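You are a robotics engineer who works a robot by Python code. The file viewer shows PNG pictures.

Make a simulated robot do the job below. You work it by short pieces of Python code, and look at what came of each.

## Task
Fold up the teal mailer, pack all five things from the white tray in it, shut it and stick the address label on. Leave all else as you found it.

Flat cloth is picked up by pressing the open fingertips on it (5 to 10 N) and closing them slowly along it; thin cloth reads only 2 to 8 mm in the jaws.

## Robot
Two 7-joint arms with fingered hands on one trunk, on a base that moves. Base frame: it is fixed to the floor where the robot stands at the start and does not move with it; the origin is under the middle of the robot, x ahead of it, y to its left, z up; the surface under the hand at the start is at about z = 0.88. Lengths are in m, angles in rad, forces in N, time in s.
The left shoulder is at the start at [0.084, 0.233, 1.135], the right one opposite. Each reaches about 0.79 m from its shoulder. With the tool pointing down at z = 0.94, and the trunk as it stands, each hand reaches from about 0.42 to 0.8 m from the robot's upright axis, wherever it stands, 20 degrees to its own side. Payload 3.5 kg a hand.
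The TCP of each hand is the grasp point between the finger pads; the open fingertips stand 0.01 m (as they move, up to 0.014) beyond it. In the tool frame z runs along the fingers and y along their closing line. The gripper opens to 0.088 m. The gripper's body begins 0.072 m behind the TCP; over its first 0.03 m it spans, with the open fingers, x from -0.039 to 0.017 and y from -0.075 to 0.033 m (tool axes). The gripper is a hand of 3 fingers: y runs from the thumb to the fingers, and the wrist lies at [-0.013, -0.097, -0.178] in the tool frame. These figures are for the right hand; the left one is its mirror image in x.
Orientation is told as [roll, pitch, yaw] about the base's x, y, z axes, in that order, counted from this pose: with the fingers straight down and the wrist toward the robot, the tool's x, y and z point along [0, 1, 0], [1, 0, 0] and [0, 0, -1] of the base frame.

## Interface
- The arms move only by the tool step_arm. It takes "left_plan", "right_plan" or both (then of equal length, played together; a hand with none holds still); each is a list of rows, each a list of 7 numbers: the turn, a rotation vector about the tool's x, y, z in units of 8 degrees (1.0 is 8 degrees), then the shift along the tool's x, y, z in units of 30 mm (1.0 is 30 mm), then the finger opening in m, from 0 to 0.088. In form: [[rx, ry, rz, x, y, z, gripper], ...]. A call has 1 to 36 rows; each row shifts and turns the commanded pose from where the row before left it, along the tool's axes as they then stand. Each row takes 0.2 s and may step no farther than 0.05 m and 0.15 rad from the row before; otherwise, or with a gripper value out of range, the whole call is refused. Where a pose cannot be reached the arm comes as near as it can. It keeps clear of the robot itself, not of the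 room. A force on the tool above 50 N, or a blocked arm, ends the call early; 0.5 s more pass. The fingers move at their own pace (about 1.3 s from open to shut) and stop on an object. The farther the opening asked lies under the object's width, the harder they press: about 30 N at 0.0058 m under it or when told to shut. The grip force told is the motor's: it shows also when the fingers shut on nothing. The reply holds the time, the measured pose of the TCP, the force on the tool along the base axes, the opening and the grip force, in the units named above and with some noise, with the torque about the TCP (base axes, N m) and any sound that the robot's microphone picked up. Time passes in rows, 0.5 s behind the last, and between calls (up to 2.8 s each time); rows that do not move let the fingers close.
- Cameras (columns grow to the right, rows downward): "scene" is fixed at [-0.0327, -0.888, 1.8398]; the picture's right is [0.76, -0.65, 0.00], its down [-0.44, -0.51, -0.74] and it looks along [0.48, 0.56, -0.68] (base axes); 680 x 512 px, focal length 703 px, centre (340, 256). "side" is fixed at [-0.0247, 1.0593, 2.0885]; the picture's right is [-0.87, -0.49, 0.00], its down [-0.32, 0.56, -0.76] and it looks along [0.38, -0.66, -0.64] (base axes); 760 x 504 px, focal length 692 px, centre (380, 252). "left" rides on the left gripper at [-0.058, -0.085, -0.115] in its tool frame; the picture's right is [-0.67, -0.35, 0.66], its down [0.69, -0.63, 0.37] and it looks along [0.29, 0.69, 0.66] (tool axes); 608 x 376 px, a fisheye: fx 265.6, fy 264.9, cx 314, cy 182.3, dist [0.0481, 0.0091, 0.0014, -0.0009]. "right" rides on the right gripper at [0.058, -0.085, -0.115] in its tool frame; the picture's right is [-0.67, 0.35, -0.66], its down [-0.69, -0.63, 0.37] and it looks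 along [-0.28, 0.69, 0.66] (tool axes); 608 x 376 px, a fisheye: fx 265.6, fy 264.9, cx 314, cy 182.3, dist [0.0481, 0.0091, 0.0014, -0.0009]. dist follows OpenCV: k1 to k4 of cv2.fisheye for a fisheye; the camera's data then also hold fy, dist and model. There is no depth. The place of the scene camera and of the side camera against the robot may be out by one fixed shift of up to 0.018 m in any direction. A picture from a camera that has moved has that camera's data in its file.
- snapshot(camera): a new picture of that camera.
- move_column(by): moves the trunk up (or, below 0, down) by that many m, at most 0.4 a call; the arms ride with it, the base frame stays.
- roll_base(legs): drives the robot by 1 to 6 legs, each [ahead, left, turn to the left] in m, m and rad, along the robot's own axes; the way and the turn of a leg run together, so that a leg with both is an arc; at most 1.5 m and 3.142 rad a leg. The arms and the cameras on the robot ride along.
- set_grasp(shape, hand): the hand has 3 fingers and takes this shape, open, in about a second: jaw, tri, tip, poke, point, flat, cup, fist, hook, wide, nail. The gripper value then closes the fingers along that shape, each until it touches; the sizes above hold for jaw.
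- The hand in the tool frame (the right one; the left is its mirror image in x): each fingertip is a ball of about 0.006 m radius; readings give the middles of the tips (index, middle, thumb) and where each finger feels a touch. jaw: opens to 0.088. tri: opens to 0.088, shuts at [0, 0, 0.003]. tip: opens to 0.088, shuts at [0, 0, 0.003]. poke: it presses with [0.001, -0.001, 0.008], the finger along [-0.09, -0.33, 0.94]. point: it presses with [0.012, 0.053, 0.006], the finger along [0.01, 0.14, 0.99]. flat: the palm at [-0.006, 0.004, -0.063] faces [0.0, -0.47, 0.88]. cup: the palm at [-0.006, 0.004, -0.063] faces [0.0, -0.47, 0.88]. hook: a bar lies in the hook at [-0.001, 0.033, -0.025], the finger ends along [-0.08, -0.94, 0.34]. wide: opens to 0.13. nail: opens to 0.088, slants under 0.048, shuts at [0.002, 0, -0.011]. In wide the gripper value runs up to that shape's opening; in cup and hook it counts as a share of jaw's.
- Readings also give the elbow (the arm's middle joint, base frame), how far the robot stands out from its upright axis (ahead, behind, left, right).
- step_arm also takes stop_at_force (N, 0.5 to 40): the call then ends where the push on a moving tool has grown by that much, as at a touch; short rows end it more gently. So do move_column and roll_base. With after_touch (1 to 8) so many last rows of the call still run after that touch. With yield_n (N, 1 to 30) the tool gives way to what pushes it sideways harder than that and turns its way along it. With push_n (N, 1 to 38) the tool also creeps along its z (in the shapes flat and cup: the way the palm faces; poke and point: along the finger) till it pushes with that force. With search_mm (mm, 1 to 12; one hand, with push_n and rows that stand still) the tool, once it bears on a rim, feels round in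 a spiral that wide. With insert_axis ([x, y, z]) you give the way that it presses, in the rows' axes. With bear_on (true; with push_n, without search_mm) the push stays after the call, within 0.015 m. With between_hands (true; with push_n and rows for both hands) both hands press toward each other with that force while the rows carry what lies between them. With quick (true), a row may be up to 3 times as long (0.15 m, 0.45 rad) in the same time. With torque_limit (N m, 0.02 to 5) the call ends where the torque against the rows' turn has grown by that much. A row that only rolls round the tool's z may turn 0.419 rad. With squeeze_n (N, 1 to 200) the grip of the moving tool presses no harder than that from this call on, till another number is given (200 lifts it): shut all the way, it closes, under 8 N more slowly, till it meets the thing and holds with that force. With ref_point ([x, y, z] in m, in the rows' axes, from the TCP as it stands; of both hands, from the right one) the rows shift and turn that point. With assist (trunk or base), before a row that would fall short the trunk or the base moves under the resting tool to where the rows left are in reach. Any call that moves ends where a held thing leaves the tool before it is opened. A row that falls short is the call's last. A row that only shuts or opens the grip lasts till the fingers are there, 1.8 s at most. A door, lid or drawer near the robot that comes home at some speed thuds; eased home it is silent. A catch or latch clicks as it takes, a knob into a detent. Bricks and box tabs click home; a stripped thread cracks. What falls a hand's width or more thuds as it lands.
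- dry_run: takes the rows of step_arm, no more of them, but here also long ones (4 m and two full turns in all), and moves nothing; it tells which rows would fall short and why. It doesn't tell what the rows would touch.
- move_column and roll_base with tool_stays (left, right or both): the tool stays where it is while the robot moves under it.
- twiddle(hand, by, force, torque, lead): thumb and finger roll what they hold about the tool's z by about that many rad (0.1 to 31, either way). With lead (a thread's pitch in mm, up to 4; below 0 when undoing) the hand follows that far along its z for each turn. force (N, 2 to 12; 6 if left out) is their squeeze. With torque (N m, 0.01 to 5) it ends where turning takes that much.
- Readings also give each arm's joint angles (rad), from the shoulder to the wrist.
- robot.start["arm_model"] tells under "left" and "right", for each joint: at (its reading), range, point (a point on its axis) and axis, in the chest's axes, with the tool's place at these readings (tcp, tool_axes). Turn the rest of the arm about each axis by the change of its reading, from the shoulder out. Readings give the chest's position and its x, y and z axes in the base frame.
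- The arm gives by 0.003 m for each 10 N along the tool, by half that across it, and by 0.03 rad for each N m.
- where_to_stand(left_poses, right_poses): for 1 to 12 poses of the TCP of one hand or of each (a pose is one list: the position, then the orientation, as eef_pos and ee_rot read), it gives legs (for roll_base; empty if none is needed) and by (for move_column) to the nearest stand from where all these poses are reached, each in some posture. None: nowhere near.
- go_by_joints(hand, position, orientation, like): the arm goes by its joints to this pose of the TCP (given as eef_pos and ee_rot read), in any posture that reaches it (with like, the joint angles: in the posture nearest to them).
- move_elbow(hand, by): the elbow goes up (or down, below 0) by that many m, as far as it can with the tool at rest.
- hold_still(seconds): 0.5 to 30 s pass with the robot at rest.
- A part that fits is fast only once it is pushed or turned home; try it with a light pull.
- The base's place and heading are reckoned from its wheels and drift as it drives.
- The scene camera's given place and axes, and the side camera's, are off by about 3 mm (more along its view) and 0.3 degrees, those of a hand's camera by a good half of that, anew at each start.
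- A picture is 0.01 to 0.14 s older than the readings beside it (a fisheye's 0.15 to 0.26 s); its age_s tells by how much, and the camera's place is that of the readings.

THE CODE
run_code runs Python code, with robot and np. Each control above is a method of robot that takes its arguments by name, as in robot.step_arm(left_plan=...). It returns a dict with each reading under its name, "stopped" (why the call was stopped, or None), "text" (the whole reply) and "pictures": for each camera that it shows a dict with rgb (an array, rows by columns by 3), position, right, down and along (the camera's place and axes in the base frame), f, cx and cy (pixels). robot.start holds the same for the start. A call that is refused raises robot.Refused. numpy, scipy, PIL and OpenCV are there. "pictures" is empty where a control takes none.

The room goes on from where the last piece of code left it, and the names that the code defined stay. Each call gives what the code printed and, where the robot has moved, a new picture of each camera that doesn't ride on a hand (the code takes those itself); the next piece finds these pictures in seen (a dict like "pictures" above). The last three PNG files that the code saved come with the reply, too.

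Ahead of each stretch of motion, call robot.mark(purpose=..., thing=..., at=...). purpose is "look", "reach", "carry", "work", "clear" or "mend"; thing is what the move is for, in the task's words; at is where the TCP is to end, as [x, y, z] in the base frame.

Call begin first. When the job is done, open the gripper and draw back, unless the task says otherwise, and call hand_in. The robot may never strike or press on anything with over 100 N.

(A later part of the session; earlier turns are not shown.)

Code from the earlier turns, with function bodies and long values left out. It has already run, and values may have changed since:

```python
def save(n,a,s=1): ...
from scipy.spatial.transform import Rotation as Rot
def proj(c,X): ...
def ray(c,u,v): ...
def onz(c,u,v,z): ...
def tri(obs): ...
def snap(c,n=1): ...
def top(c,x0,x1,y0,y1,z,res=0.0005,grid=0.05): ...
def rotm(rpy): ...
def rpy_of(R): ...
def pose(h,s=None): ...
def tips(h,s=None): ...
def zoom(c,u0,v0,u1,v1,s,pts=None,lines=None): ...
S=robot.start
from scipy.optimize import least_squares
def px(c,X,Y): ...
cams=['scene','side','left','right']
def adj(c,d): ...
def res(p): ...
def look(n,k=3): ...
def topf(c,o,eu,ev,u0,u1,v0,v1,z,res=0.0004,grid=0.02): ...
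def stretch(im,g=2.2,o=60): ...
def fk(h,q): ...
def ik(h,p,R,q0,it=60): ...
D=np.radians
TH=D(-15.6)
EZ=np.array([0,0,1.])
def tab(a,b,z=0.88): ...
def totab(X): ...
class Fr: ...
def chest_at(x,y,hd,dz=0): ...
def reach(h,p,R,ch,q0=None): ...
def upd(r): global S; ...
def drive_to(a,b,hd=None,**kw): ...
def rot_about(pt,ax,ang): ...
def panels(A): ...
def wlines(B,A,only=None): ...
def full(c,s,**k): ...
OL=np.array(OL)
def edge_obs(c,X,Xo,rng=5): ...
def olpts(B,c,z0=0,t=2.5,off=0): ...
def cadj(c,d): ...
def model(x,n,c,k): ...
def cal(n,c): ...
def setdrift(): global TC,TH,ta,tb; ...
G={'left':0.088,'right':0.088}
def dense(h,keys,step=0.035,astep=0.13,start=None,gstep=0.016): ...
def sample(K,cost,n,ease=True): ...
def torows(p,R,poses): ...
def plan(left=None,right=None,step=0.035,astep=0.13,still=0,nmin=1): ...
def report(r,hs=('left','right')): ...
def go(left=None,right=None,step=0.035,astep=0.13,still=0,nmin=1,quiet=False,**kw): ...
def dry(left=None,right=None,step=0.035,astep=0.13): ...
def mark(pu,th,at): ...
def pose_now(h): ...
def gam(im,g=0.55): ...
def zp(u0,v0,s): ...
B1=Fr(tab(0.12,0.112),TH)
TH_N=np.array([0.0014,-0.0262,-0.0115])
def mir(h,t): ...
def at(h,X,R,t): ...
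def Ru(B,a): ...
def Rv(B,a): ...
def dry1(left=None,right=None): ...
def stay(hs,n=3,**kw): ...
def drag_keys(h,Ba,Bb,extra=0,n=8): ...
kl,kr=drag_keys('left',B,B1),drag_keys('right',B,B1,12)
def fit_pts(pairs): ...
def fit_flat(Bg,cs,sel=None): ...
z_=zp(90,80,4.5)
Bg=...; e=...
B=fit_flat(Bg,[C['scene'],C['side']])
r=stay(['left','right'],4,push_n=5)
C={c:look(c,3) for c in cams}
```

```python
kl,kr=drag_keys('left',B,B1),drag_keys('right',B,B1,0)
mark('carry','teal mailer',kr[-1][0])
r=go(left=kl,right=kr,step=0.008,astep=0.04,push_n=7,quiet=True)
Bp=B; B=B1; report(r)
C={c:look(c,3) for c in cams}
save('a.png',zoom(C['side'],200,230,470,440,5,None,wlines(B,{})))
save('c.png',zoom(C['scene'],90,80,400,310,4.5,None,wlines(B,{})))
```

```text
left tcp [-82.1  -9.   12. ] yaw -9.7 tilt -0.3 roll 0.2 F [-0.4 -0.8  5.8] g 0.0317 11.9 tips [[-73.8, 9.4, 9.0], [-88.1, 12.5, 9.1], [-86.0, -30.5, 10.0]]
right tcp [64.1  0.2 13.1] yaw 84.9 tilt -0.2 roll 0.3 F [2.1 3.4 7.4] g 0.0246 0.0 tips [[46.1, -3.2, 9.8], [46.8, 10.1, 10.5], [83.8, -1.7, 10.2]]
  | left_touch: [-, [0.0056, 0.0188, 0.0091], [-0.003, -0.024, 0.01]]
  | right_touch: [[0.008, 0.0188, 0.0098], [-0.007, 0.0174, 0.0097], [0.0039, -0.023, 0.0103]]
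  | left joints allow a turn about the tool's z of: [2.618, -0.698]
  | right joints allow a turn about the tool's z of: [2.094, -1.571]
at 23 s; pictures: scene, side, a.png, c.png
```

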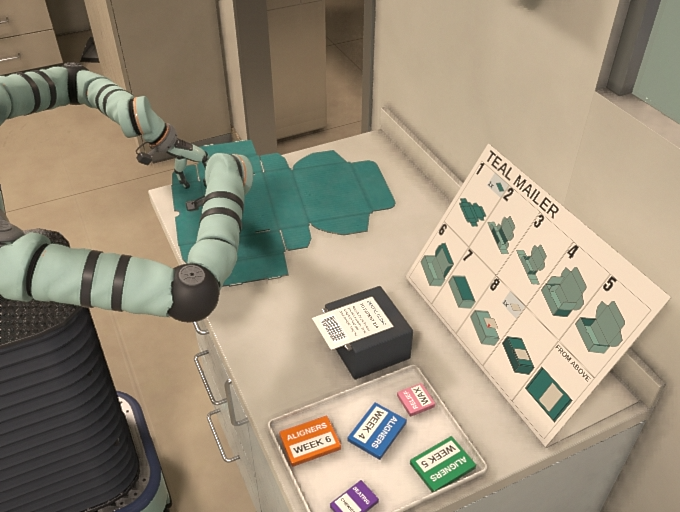

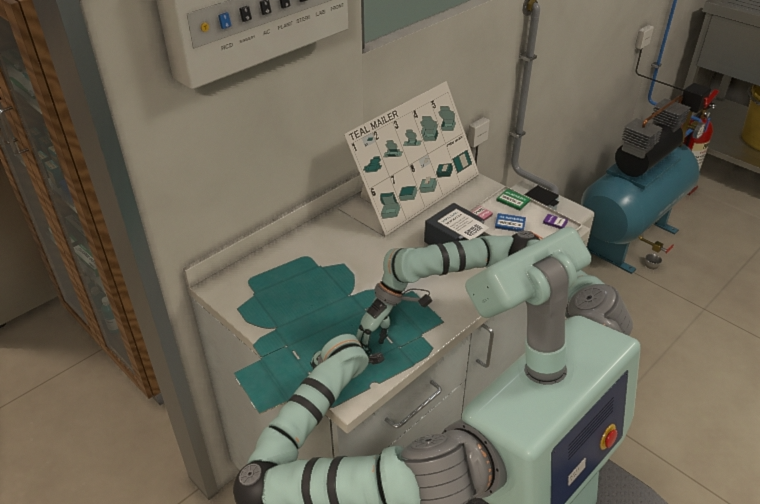

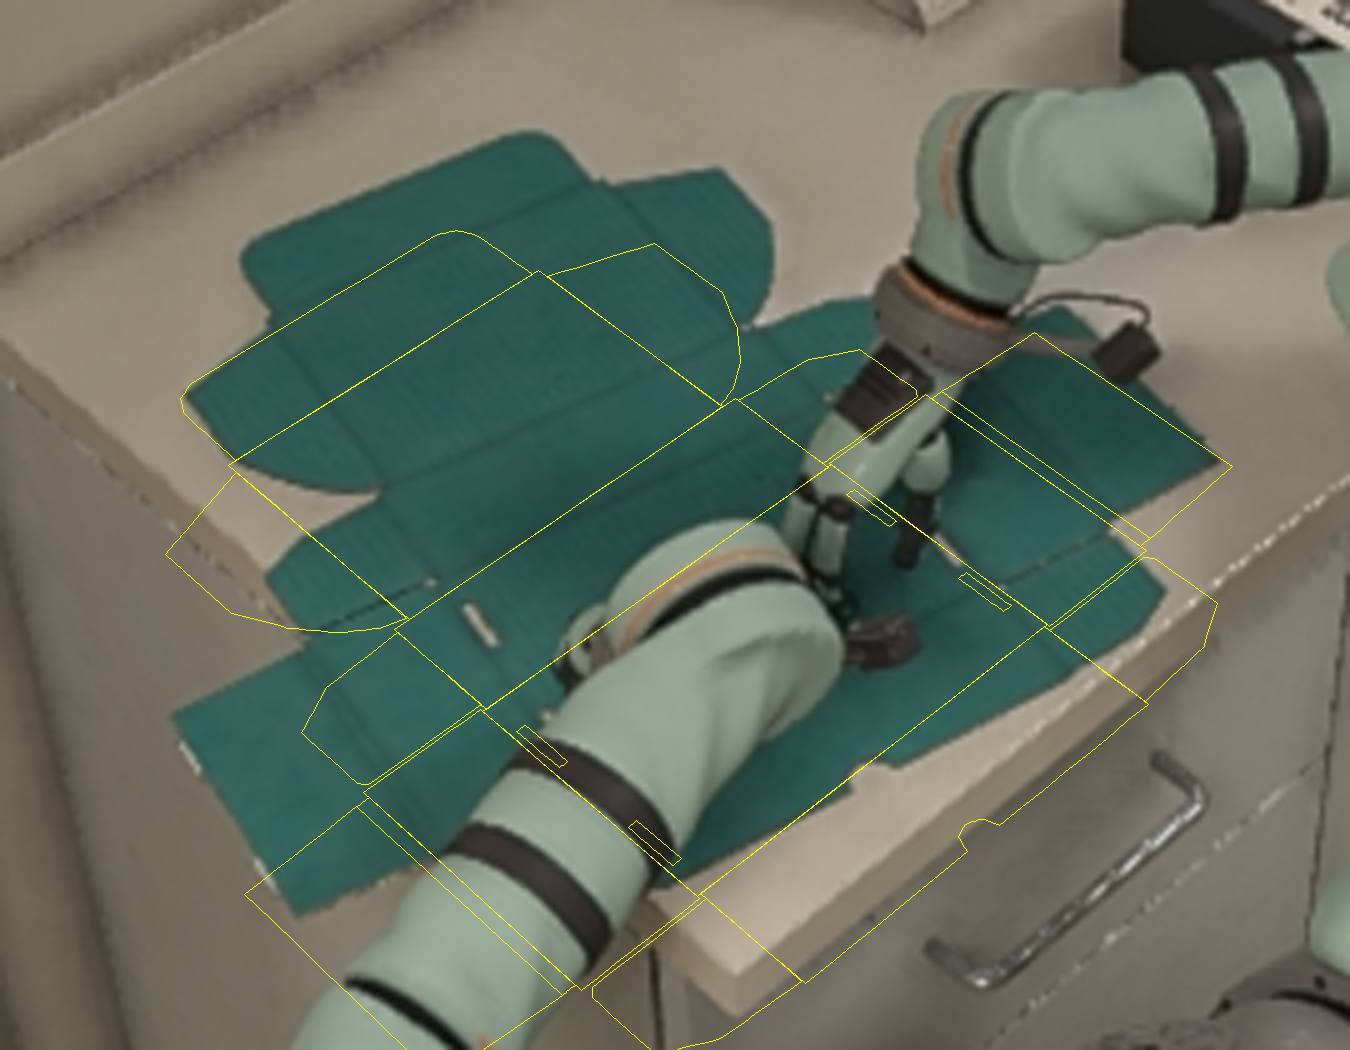

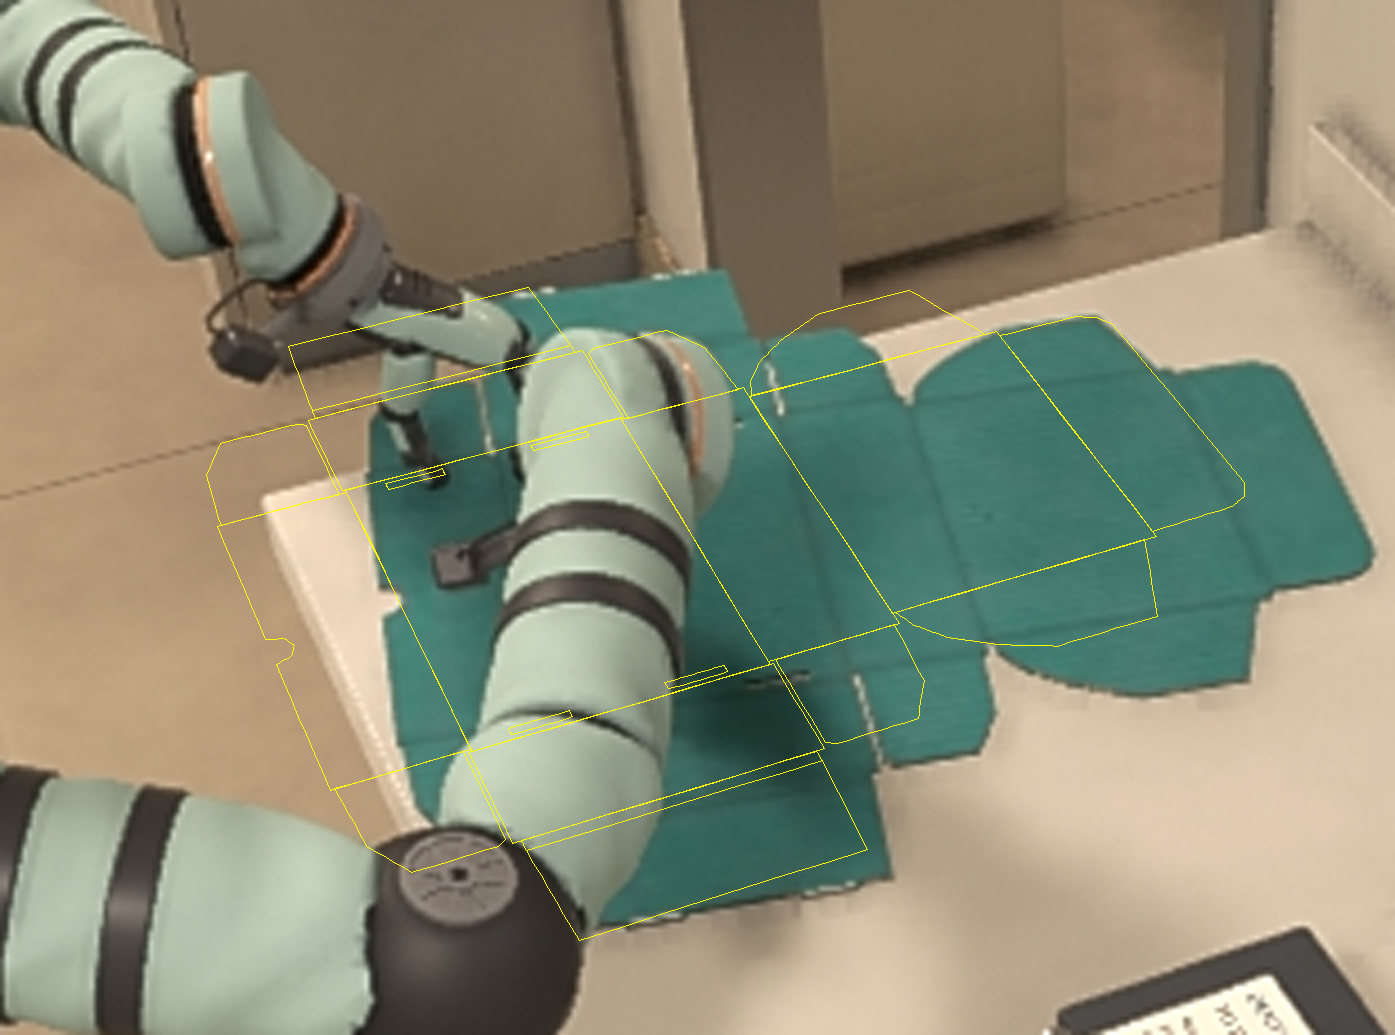

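```python
B=fit_flat(Bp,[C['scene'],C['side']])
mark('mend','teal mailer',B.p(45,-5,13))
pl,pr=B.inv(pose('left')[0]),B.inv(pose('right')[0])
r=go(left=[(B.p(pl[0],pl[1]+5,23),None,0.035,0.015),(B.p(-78,0,23),B.R(-8),0.088),(B.p(-78,0,17),B.R(-8),0.088)],right=[(B.p(pr[0],pr[1]+5,23),None,0.03,0.015),(B.p(45,-5,23),B.R(88),0.088),(B.p(45,-5,17),B.R(88),0.088)],still=1)
r=stay(['left','right'],4,push_n=5); print(r['left_fingertips'],r['right_fingertips'])
```

```text
fit [166, 170] 0.21 [0.135  0.1651 0.88  ] -11.59
left tcp [-78.8   0.9  14.3] yaw -7.8 tilt -0.2 roll -0.1 F [ 0.8  0.3 -0.3] g 0.0804 0.1 tips [[-67.4, 48.8, 12.2], [-81.0, 51.7, 9.8], [-85.7, -47.8, 13.6]]
right tcp [45.2 -4.7 13.5] yaw 88.3 tilt 0.1 roll -0.1 F [0.1 0.5 0.4] g 0.0819 0.0 tips [[-4.8, -8.5, 10.9], [-2.9, 5.2, 10.6], [95.0, -6.9, 12.0]]
  | left joints allow a turn about the tool's z of: [2.443, -1.222]
  | right joints allow a turn about the tool's z of: [2.094, -1.745]
left tcp [-78.    0.   12.6] yaw -7.7 tilt 0.3 roll 0.1 F [-0.9 -0.2  4.7] g 0.0827 0.1 tips [[-66.8, 49.2, 11.2], [-79.7, 50.8, 10.7], [-84.8, -48.6, 11.5]]
right tcp [46.4 -6.1 12.5] yaw 88.3 tilt 0.5 roll -0.2 F [ 1.9 -0.9  4.7] g 0.0816 0.0 tips [[-3.6, -9.8, 10.3], [-2.9, 5.5, 9.8], [96.2, -8.3, 10.7]]
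  | left_mean force: [-0.22, 0.24, 2.41]
  | left_touch: [-, [0.008, 0.052, 0.0088], -]
  | right_mean force: [0.45, -0.94, 2.94]
  | right_touch: [-, [-0.0084, 0.0526, 0.0096], -]
  | left joints allow a turn about the tool's z of: [2.443, -1.222]
  | right joints allow a turn about the tool's z of: [2.094, -1.745]
[[-0.0045, 0.0502, 0.0017], [0.0085, 0.0501, 0.0022], [0.0002, -0.0491, 0.0008]] [[0.0052, 0.0498, 0.0026], [-0.0101, 0.0496, 0.0031], [0.0007, -0.0499, 0.0014]]
at 26 s; pictures: scene, side
```

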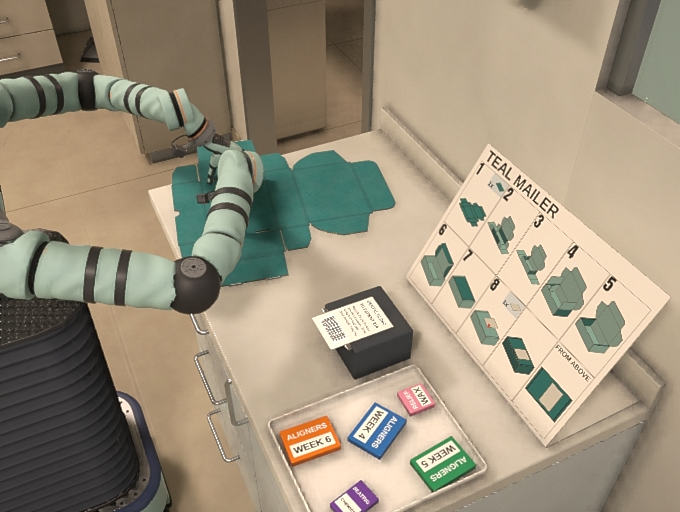

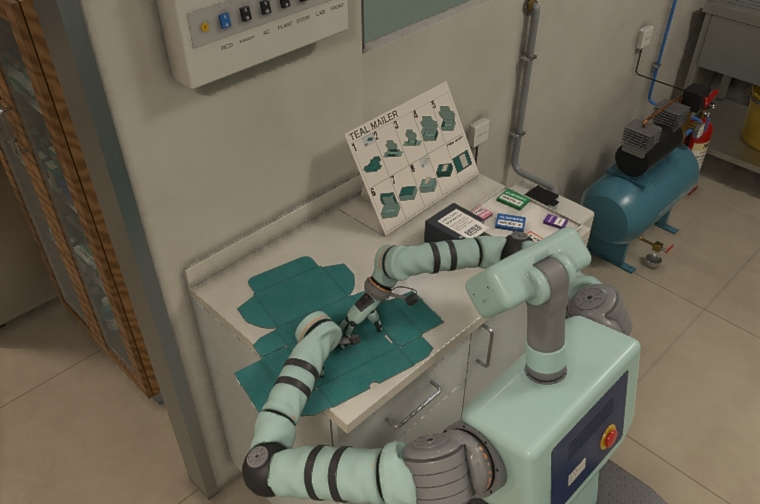

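```python
def rock(h,deg,tip=2,dz=0):
    p,R=pose(h); t=np.array(S[h+'_fingertips'][tip]); X=p+R@t+dz*EZ
    R2=R@Rot.from_euler('x',D(deg)).as_matrix(); return (X-R2@t,R2,None)
kl,kr=rock('left',7,2,-0.001),rock('right',7,2,-0.001)
print(np.degrees(rpy_of(kl[1])),np.degrees(rpy_of(kr[1])),B.inv(kl[0]))
r=go(left=[kl],right=[kr],nmin=2,still=3,push_n=5); print(r['left_fingertips'],r['right_fingertips'])
```

```text
[  0.1154   6.6562 -35.5666] [-0.173   6.5416 60.3687] [-78.0845  -0.1976   5.6088]
left tcp [-78.2  -0.3  17.6] yaw -8.0 tilt -5.8 roll 0.2 F [0.2 0.3 9.4] g 0.0828 0.0 tips [[-66.8, 48.4, 10.8], [-79.7, 49.5, 8.3], [-85.2, -48.7, 21.8]]
right tcp [44.3 -5.8 18.4] yaw 88.1 tilt -5.6 roll -0.5 F [ 1.   1.7 10.8] g 0.082 0.1 tips [[-5.2, -9.3, 10.9], [-4.6, 5.5, 9.4], [94.0, -8.1, 21.8]]
  | left_mean force: [-0.31, 0.88, 13.84]
  | left_touch: [-, [0.0076, 0.0517, 0.0105], -]
  | right_mean force: [0.85, -2.21, 13.08]
  | right_touch: [-, [-0.0073, 0.0525, 0.0096], -]
  | left joints allow a turn about the tool's z of: [1.92, -1.745]
  | right joints allow a turn about the tool's z of: [1.571, -1.396]
[[-0.0045, 0.0502, 0.0017], [0.0084, 0.0498, 0.0043], [0.0002, -0.0491, 0.0008]] [[0.0052, 0.0498, 0.0026], [-0.0096, 0.0498, 0.0043], [0.0007, -0.0499, 0.0014]]
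at 28 s; pictures: scene, side
```

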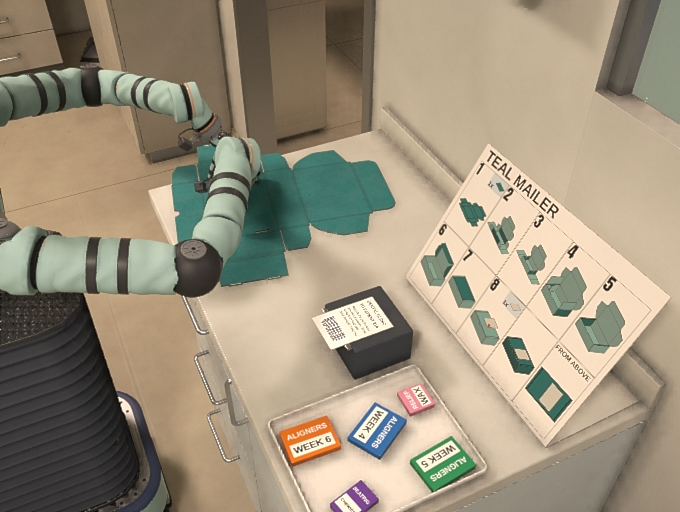

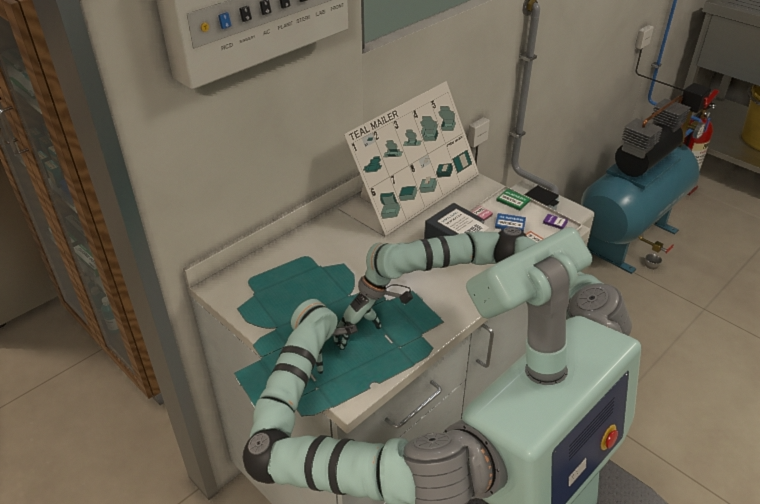

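```python
def tipto(h,X,R,tip=2): return (X-R@np.array(S[h+'_fingertips'][tip]),R,None)
r=go(left=[tipto('left',B.p(-85,-48.5,11),B.R(-8,3))],right=[tipto('right',B.p(94,-8,11),B.R(88,3))],nmin=2,still=3,push_n=5); print(r['left_fingertips'],r['right_fingertips'])
```

```text
left tcp [-77.9   2.    9.8] yaw -7.9 tilt 1.8 roll -0.3 F [-0.7  0.2  2.6] g 0.0823 0.1 tips [[-66.5, 51.2, 9.7], [-79.6, 52.2, 7.8], [-84.9, -48.2, 7.2]]
right tcp [44.3 -4.7 10.2] yaw 87.7 tilt 1.7 roll 0.5 F [0.5 0.8 1.7] g 0.0819 0.2 tips [[-4.9, -7.6, 9.8], [-5.1, 6.6, 8.5], [94.0, -7.5, 7.4]]
  | left_mean force: [0.24, 0.02, 0.81]
  | left_touch: [-, [0.0086, 0.0528, 0.0088], [0.0005, -0.0505, 0.0065]]
  | right_mean force: [0.29, -0.15, 0.97]
  | right_touch: [-, [-0.0101, 0.0522, 0.0103], [-0.0006, -0.0496, 0.0074]]
  | left joints allow a turn about the tool's z of: [2.618, -1.222]
  | right joints allow a turn about the tool's z of: [2.094, -1.745]
[[-0.0045, 0.0502, 0.0017], [0.0086, 0.0494, 0.0035], [0.0001, -0.0508, 0.001]] [[0.0048, 0.049, 0.0019], [-0.0094, 0.0497, 0.0031], [0.0007, -0.0499, 0.0014]]
at 29 s; pictures: scene, side
```

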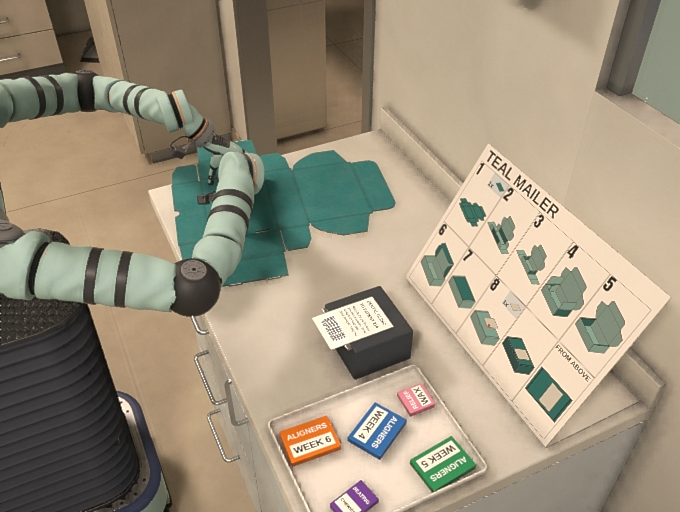

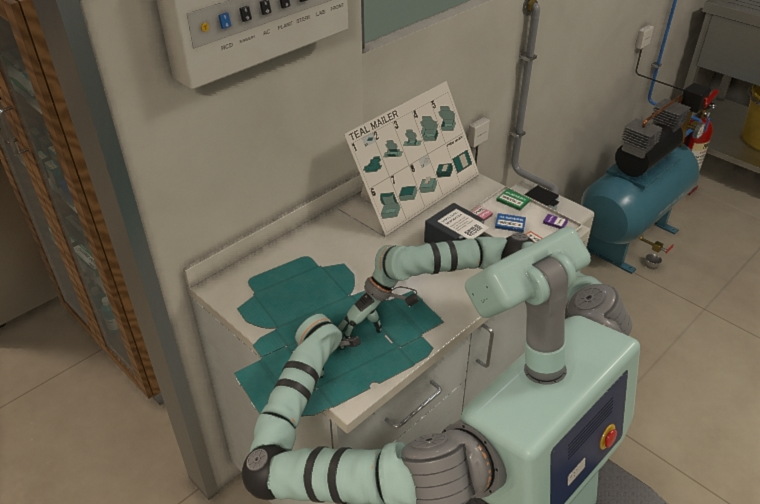

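```python
def drag2(h,Ba,Bb,dt,n=8):
    p,R,_=rock(h,-dt,2); loc=Ba.inv(p); ks=[(p,R,None,0.001)]
    for s in np.linspace(0,1,n+1)[1:]:
        Bs=Fr(Ba.o+(Bb.o-Ba.o)*s,Ba.hd+(Bb.hd-Ba.hd)*s)
        ks.append((Bs.p(*loc),Rot.from_euler('z',Bs.hd-Ba.hd).as_matrix()@R,None))
    return ks
kl,kr=drag2('left',B,B1,2),drag2('right',B,B1,2)
mark('carry','teal mailer',kr[-1][0])
r=go(left=kl,right=kr,step=0.009,astep=0.04,push_n=5,quiet=True)
Bp=B; B=B1; report(r)
C={c:look(c,3) for c in cams}
save('a.png',zoom(C['side'],200,230,470,440,5,None,wlines(B,{})))
save('c.png',zoom(C['scene'],90,80,400,310,4.5,None,wlines(B,{})))
```

```text
left tcp [-78.3   0.9  13.1] yaw -8.0 tilt 3.7 roll -0.3 F [0.3 4.8 8.1] g 0.0764 0.1 tips [[-66.9, 50.0, 14.6], [-80.1, 52.0, 12.8], [-81.6, -40.3, 8.9]]
right tcp [44.7 -3.8 12.6] yaw 88.1 tilt 3.4 roll 0.2 F [-0.4  0.6  6.6] g 0.0783 0.2 tips [[-4.5, -6.9, 13.6], [-4.8, 7.3, 12.4], [92.6, -5.0, 9.0]]
  | left_touch: [-, -, [-0.0017, -0.0445, 0.0073]]
  | right_touch: [-, -, [0.0025, -0.0527, 0.0066]]
  | left joints allow a turn about the tool's z of: [5.411, -0.698]
  | right joints allow a turn about the tool's z of: [2.094, -1.571]
at 34 s; pictures: scene, side, a.png, c.png
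```

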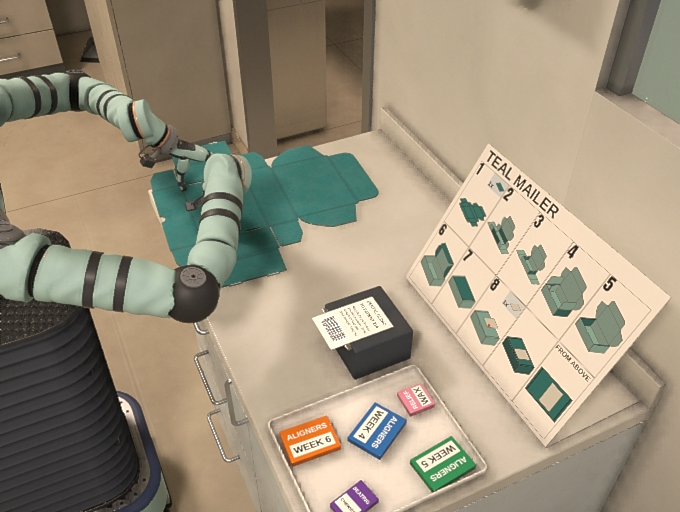

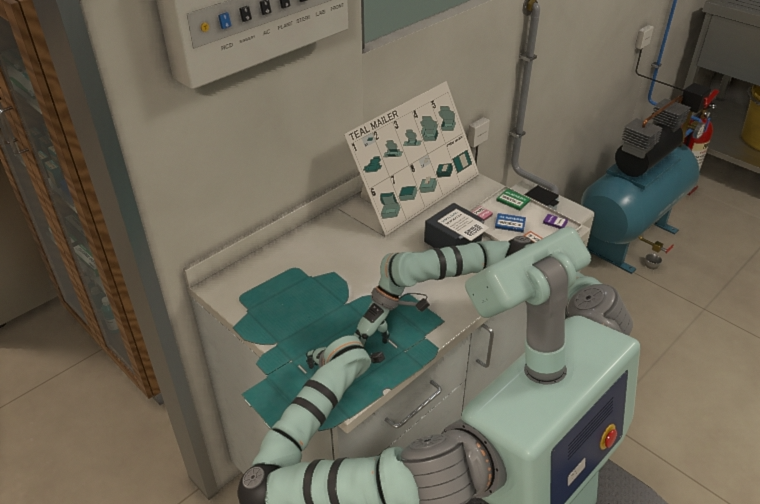

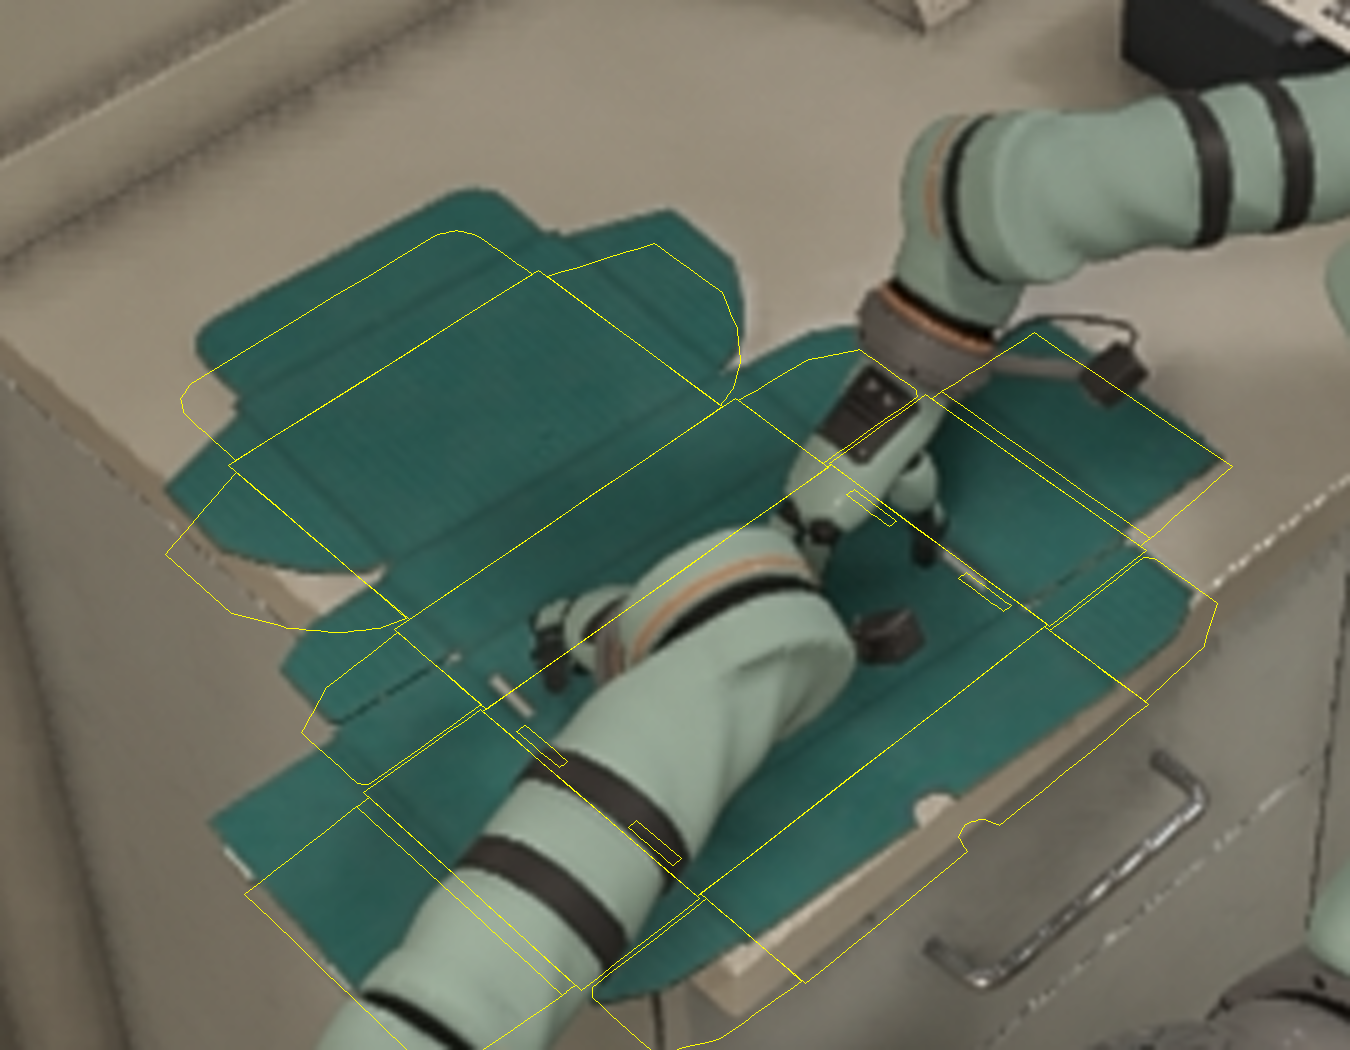

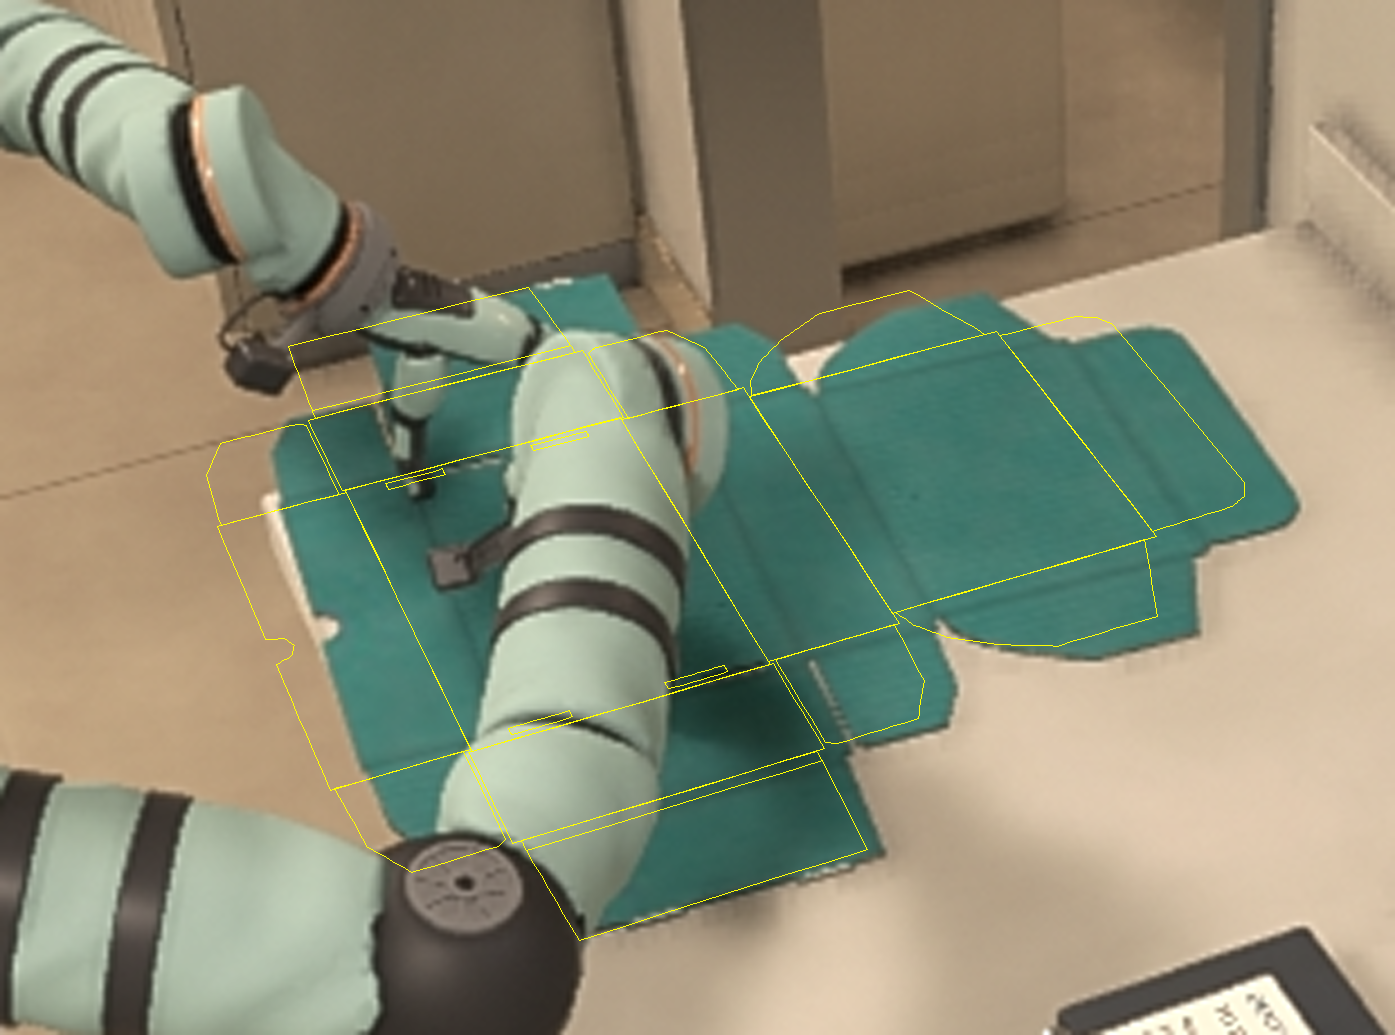

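```python
z_=zp(90,80,4.5)
Bg,e=fit_pts([(a,onz(C['scene'],*z_(*b),0.884)) for a,b in [((0,-125),(339,627)),((-101,138),(816,393)),((101,138),(938,622)),((243.5,65.5),(885,854))]]); print(e)
selR=OL[:,0]>-110
B=fit_flat(Bg,[C['scene'],C['side']],selR); report(S)
piv=tips('right')[2]
def spin(B,piv,deg):
    Rz=Rot.from_euler('z',D(deg)).as_matrix(); o=piv+Rz@(B.o-piv); o[2]=0.88; return Fr(o,B.hd+D(deg))
for deg in [0,8,10,12]:
    Bn=spin(B,piv,deg); print(deg,[(n,(totab(Bn.p(*q,0))[:2]*1000).round().tolist()) for n,q in [('c',(0,0)),('front',(-50,-136)),('flap',(-140,173)),('flFL',(-108,-71)),('flBL',(-108,71)),('lid',(-97,190))]])
X,e=tri([(C['scene'],*z_(607,273)),(C['side'],*zp(200,230,5)(209,821))]); print(B.inv(X),e)
```

```text
0.0023774159049382293
fit [118, 118] 0.19 [0.1247 0.1348 0.88  ] -4.11
left tcp [-81.2 -27.8  13.1] yaw -3.8 tilt 3.7 roll -0.3 F [-0.1  4.8  8.1] g 0.0764 0.1 tips [[-73.3, 22.0, 14.6], [-86.7, 23.0, 12.8], [-81.5, -69.2, 8.9]]
right tcp [ 41.8 -23.7  12.6] yaw 92.2 tilt 3.4 roll 0.2 F [-0.4  0.6  6.6] g 0.0783 0.2 tips [[-7.0, -30.4, 13.6], [-8.3, -16.2, 12.4], [89.7, -21.5, 9.0]]
  | left_touch: [-, -, [-0.0017, -0.0445, 0.0073]]
  | right_touch: [-, -, [0.0025, -0.0527, 0.0066]]
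  | left joints allow a turn about the tool's z of: [5.411, -0.698]
  | right joints allow a turn about the tool's z of: [2.094, -1.571]
0 [('c', [125.0, 135.0]), ('front', [65.0, 3.0]), ('flap', [-3.0, 317.0]), ('flFL', [12.0, 72.0]), ('flBL', [22.0, 213.0]), ('lid', [42.0, 331.0])]
8 [('c', [122.0, 122.0]), ('front', [81.0, -17.0]), ('flap', [-30.0, 285.0]), ('flFL', [19.0, 44.0]), ('flBL', [9.0, 186.0]), ('lid', [12.0, 305.0])]
10 [('c', [121.0, 119.0]), ('front', [85.0, -21.0]), ('flap', [-36.0, 277.0]), ('flFL', [21.0, 37.0]), ('flBL', [6.0, 179.0]), ('lid', [5.0, 298.0])]
12 [('c', [121.0, 116.0]), ('front', [90.0, -26.0]), ('flap', [-42.0, 268.0]), ('flFL', [24.0, 31.0]), ('flBL', [4.0, 171.0]), ('lid', [-1.0, 291.0])]
[-242.4424   66.2415    4.7023] [0.0007, 0.0007]
at 34 s; pictures: none, as the robot has not moved
```

```python
Bn=spin(B,piv,11); pl=B.inv(pose('left')[0]); ti=np.array([-0.005,0.049,0.002])
Ra=B.R(-5,-15)
ks=[(B.p(pl[0]-3,pl[1]+3,30),None,0.088,0.02),(B.p(-208,88,28)-Ra@ti,Ra),(B.p(-208,86,-6)-Ra@ti,Ra,None,0.02)]
for s in [0,0.5,1]:
    Bs=spin(B,piv,11*s); Rs=Bs.R(-5-5*s,-15); ks.append((Bs.p(-208,74.5,-6)-Rs@ti,Rs,None,0.011))
mark('mend','teal mailer',ks[-1][0])
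r=go(left=ks,quiet=True); Bp=B; B=Bn; report(r)
C={c:look(c,3) for c in cams}
save('a.png',zoom(C['side'],200,230,470,440,5,None,wlines(B,{})))
save('c.png',zoom(C['scene'],90,80,400,310,4.5,None,wlines(B,{})))
```

```text
left tcp [-221.8   29.4    6.3] yaw -10.1 tilt -14.5 roll 0.1 F [ 0.2  0.6 -0.3] g 0.0861 0.0 tips [[-209.2, 75.1, -8.0], [-222.2, 78.0, -9.6], [-231.0, -19.4, 17.6]]
right tcp [ 40.6 -17.   12.5] yaw 80.9 tilt 3.3 roll 0.3 F [ 0.4 -1.9  5.4] g 0.0776 0.0 tips [[-8.5, -14.0, 13.5], [-7.0, 0.1, 12.2], [86.8, -25.5, 9.4]]
  | left_touch: [[-0.0069, 0.041, -0.0055], -, -]
  | right_touch: [-, -, [0.0033, -0.052, 0.0063]]
  | left joints allow a turn about the tool's z of: [1.92, -1.222]
at 40 s; pictures: scene, side, a.png, c.png
```

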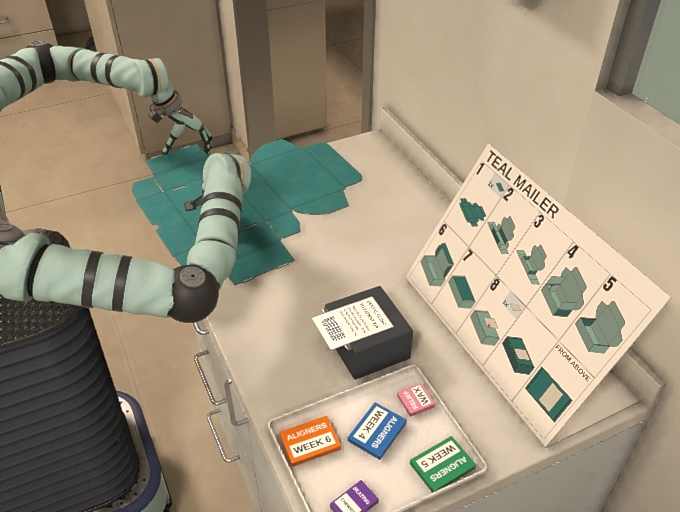

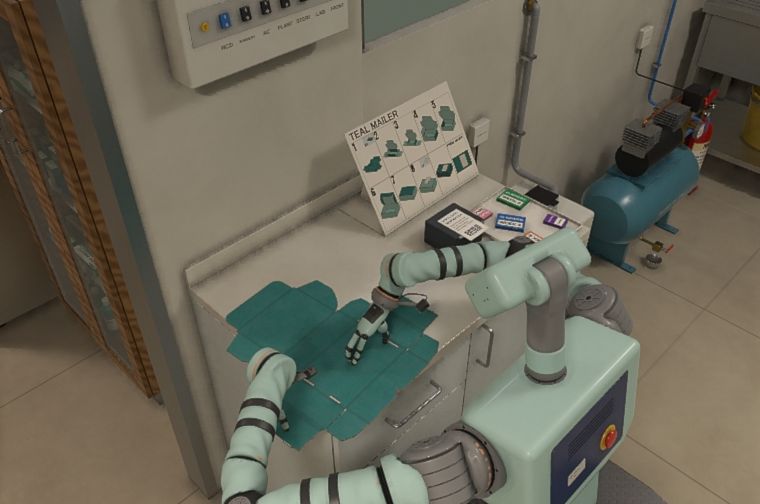

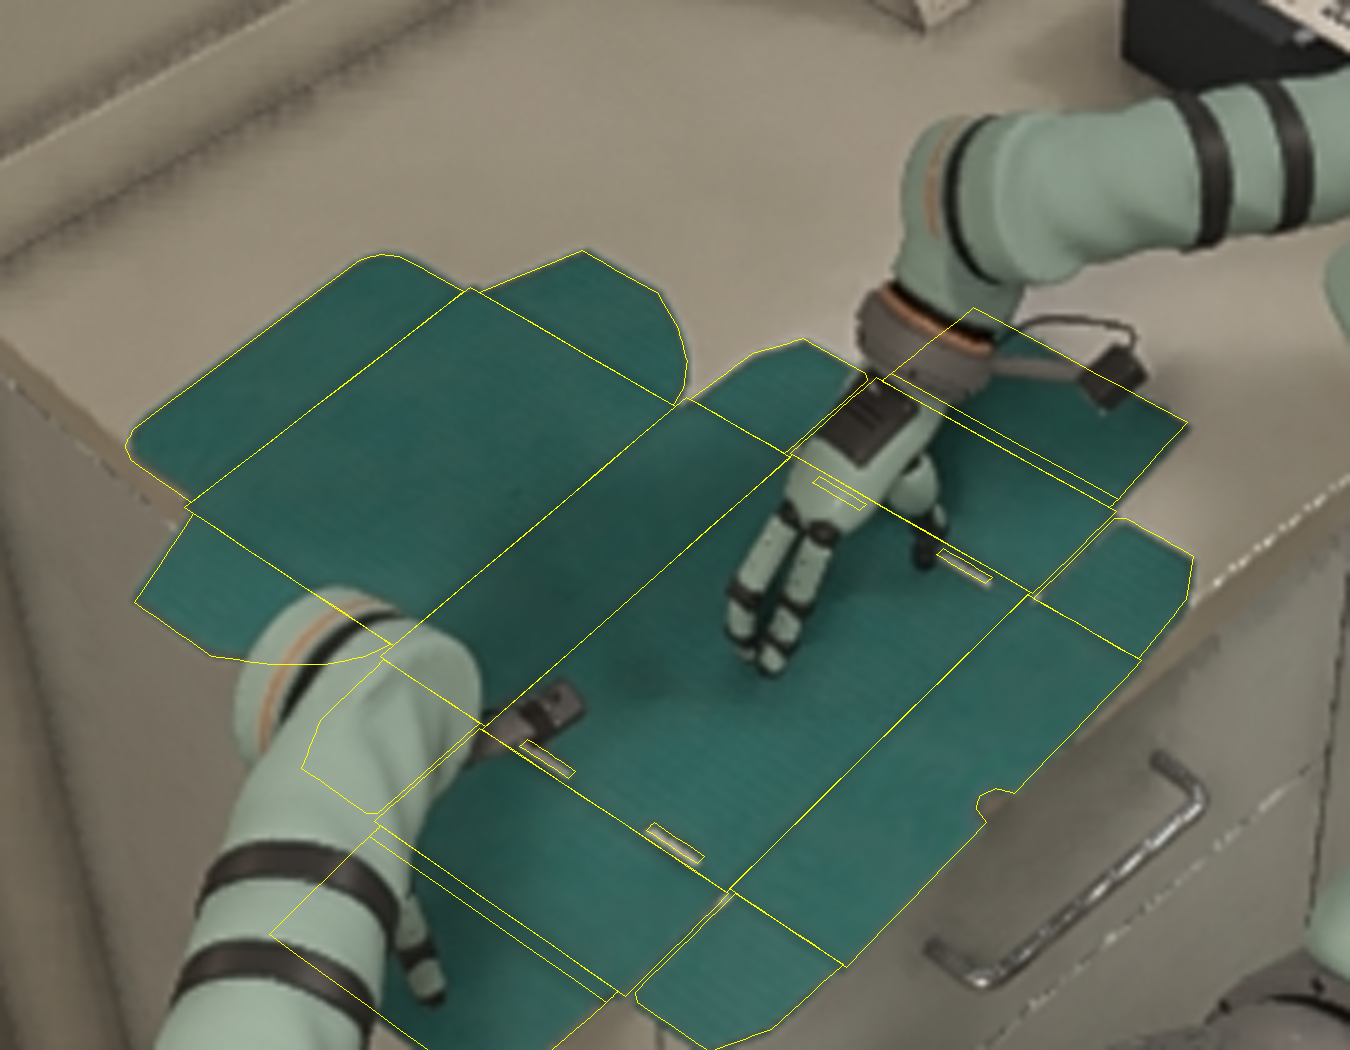

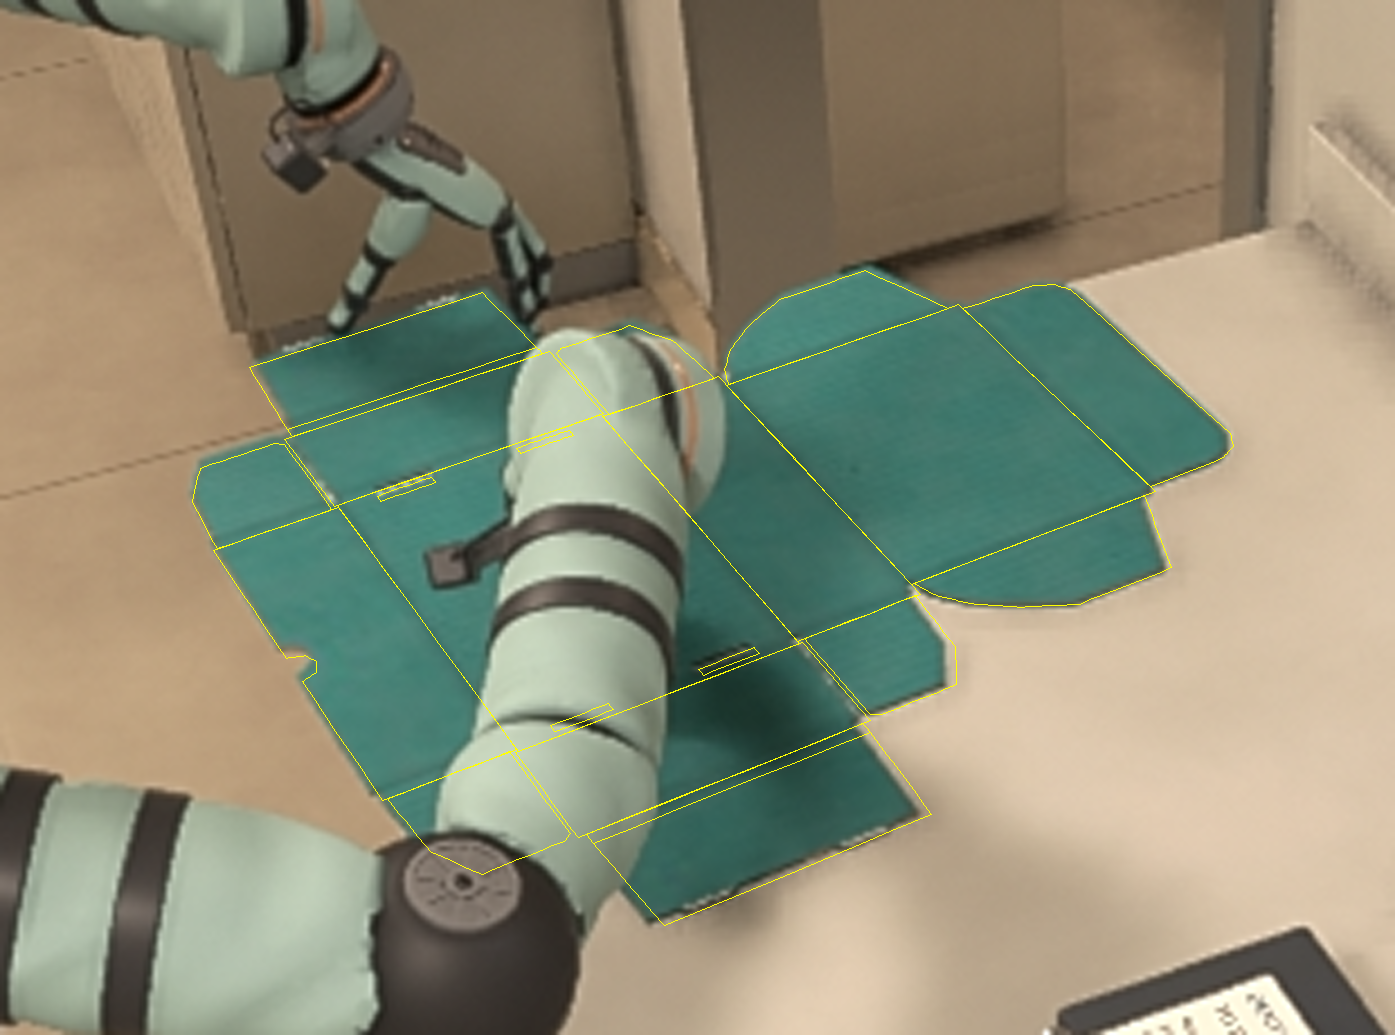

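```python
B=fit_flat(B,[C['scene'],C['side']],selR); HW=3.0
pl=B.inv(pose('left')[0])
mark('reach','teal mailer',B.p(-60,-125,5))
p_,R_,_=rock('right',3.4,2,-0.0006)
r=go(left=[(B.p(pl[0],pl[1]+6,30),None,None,0.02),(B.p(-170,-40,60),B.R(-6,5))],right=[(p_,R_)])
r=upd(robot.set_grasp(shape='nail',hand='left')); G['left']=0.088
def hk(h,X,R,g=None,st=None):
    k=(at(h,X,R,TH_N),R,g); return k if st is None else k+(st,)
Rf=B.R(-2,26)
ks=[hk('left',B.p(-75,-150,45),Rf,0.04),hk('left',B.p(-60,-152,12),Rf,0.04)]
dry(left=ks+[hk('left',B.p(-60,-150,-8),Rf),hk('left',B.p(-60,-126,-8),Rf)])
r=go(left=ks,still=2); report(r,['right']); print(r['left_fingertips'])
C={c:look(c,3) for c in cams}
save('a.png',full(C['left'],2.5,lines=wlines(B,{}),pts=tips('left')))
save('b.png',full(C['right'],2.5,lines=wlines(B,{}),pts=tips('left')))
```

```text
fit [122, 116] 0.25 [0.1184 0.1156 0.88  ] 6.1
left tcp [-169.8  -39.4   59.1] yaw -5.7 tilt 4.8 roll -0.1 F [-0.1 -0.   0.7] g 0.0855 0.2 tips [[-160.5, 9.3, 61.2], [-173.6, 11.6, 59.8], [-175.2, -88.0, 53.6]]
right tcp [ 43.3 -14.9  11.7] yaw 81.7 tilt 1.0 roll 0.1 F [ 2.2 -2.1  8.9] g 0.0875 0.1 tips [[-5.9, -12.6, 10.6], [-4.2, 1.0, 9.7], [92.8, -22.7, 9.8]]
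  | right_touch: [-, [-0.0083, 0.0522, 0.0085], -]
  | left joints allow a turn about the tool's z of: [2.793, -0.524]
  | right joints allow a turn about the tool's z of: [2.094, -1.571]
7 rows: left hand would fall short: row 2, 3, 4, 5 (row 2: joint 4 at its end (1 is at the shoulder); short by 0.031 m and 0.087 rad; another posture of the arm reaches the last pose; with assist the robot looks for a place from which the rows are in reach)
left fingertips at the last pose, as now bent (base frame): [[0.508, 0.259, 0.895], [0.448, 0.281, 0.905], [0.42, 0.279, 0.852]]
left tcp [-155.   -50.7   57.3] yaw -5.2 tilt 7.8 roll -0.1 F [-0.2  0.3 -0.6] g 0.0708 0.1 tips [[-151.6, -10.8, 59.9], [-163.4, -58.0, 95.6], [-158.8, -91.0, 49.3]]
  | left hand out of reach, approached as far as the arm can: row 2 (row 2: joint 4 at its end (1 is at the shoulder); short by 0.03 m and 0.087 rad)
  | right_touch: [-, [-0.0093, 0.0519, 0.009], [0.0003, -0.0503, 0.0071]]
  | left joints allow a turn about the tool's z of: [5.585, -0.175]
right tcp [ 43.6 -15.1  11.5] yaw 81.8 tilt 1.1 roll 0.3 F [ 3.1 -1.4  7.3] g 0.0877 0.1 tips [[-5.6, -12.8, 10.6], [-5.2, 1.4, 9.1], [93.1, -22.7, 9.5]]
  | left hand out of reach, approached as far as the arm can: row 2 (row 2: joint 4 at its end (1 is at the shoulder); short by 0.03 m and 0.087 rad)
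  | right_touch: [-, [-0.0093, 0.0519, 0.009], [0.0003, -0.0503, 0.0071]]
  | left joints allow a turn about the tool's z of: [5.585, -0.175]
[[0.0002, 0.0401, 0.0029], [0.0076, -0.0027, -0.039], [0.0001, -0.0412, 0.0024]]
at 43 s; pictures: scene, side, a.png, b.png
```

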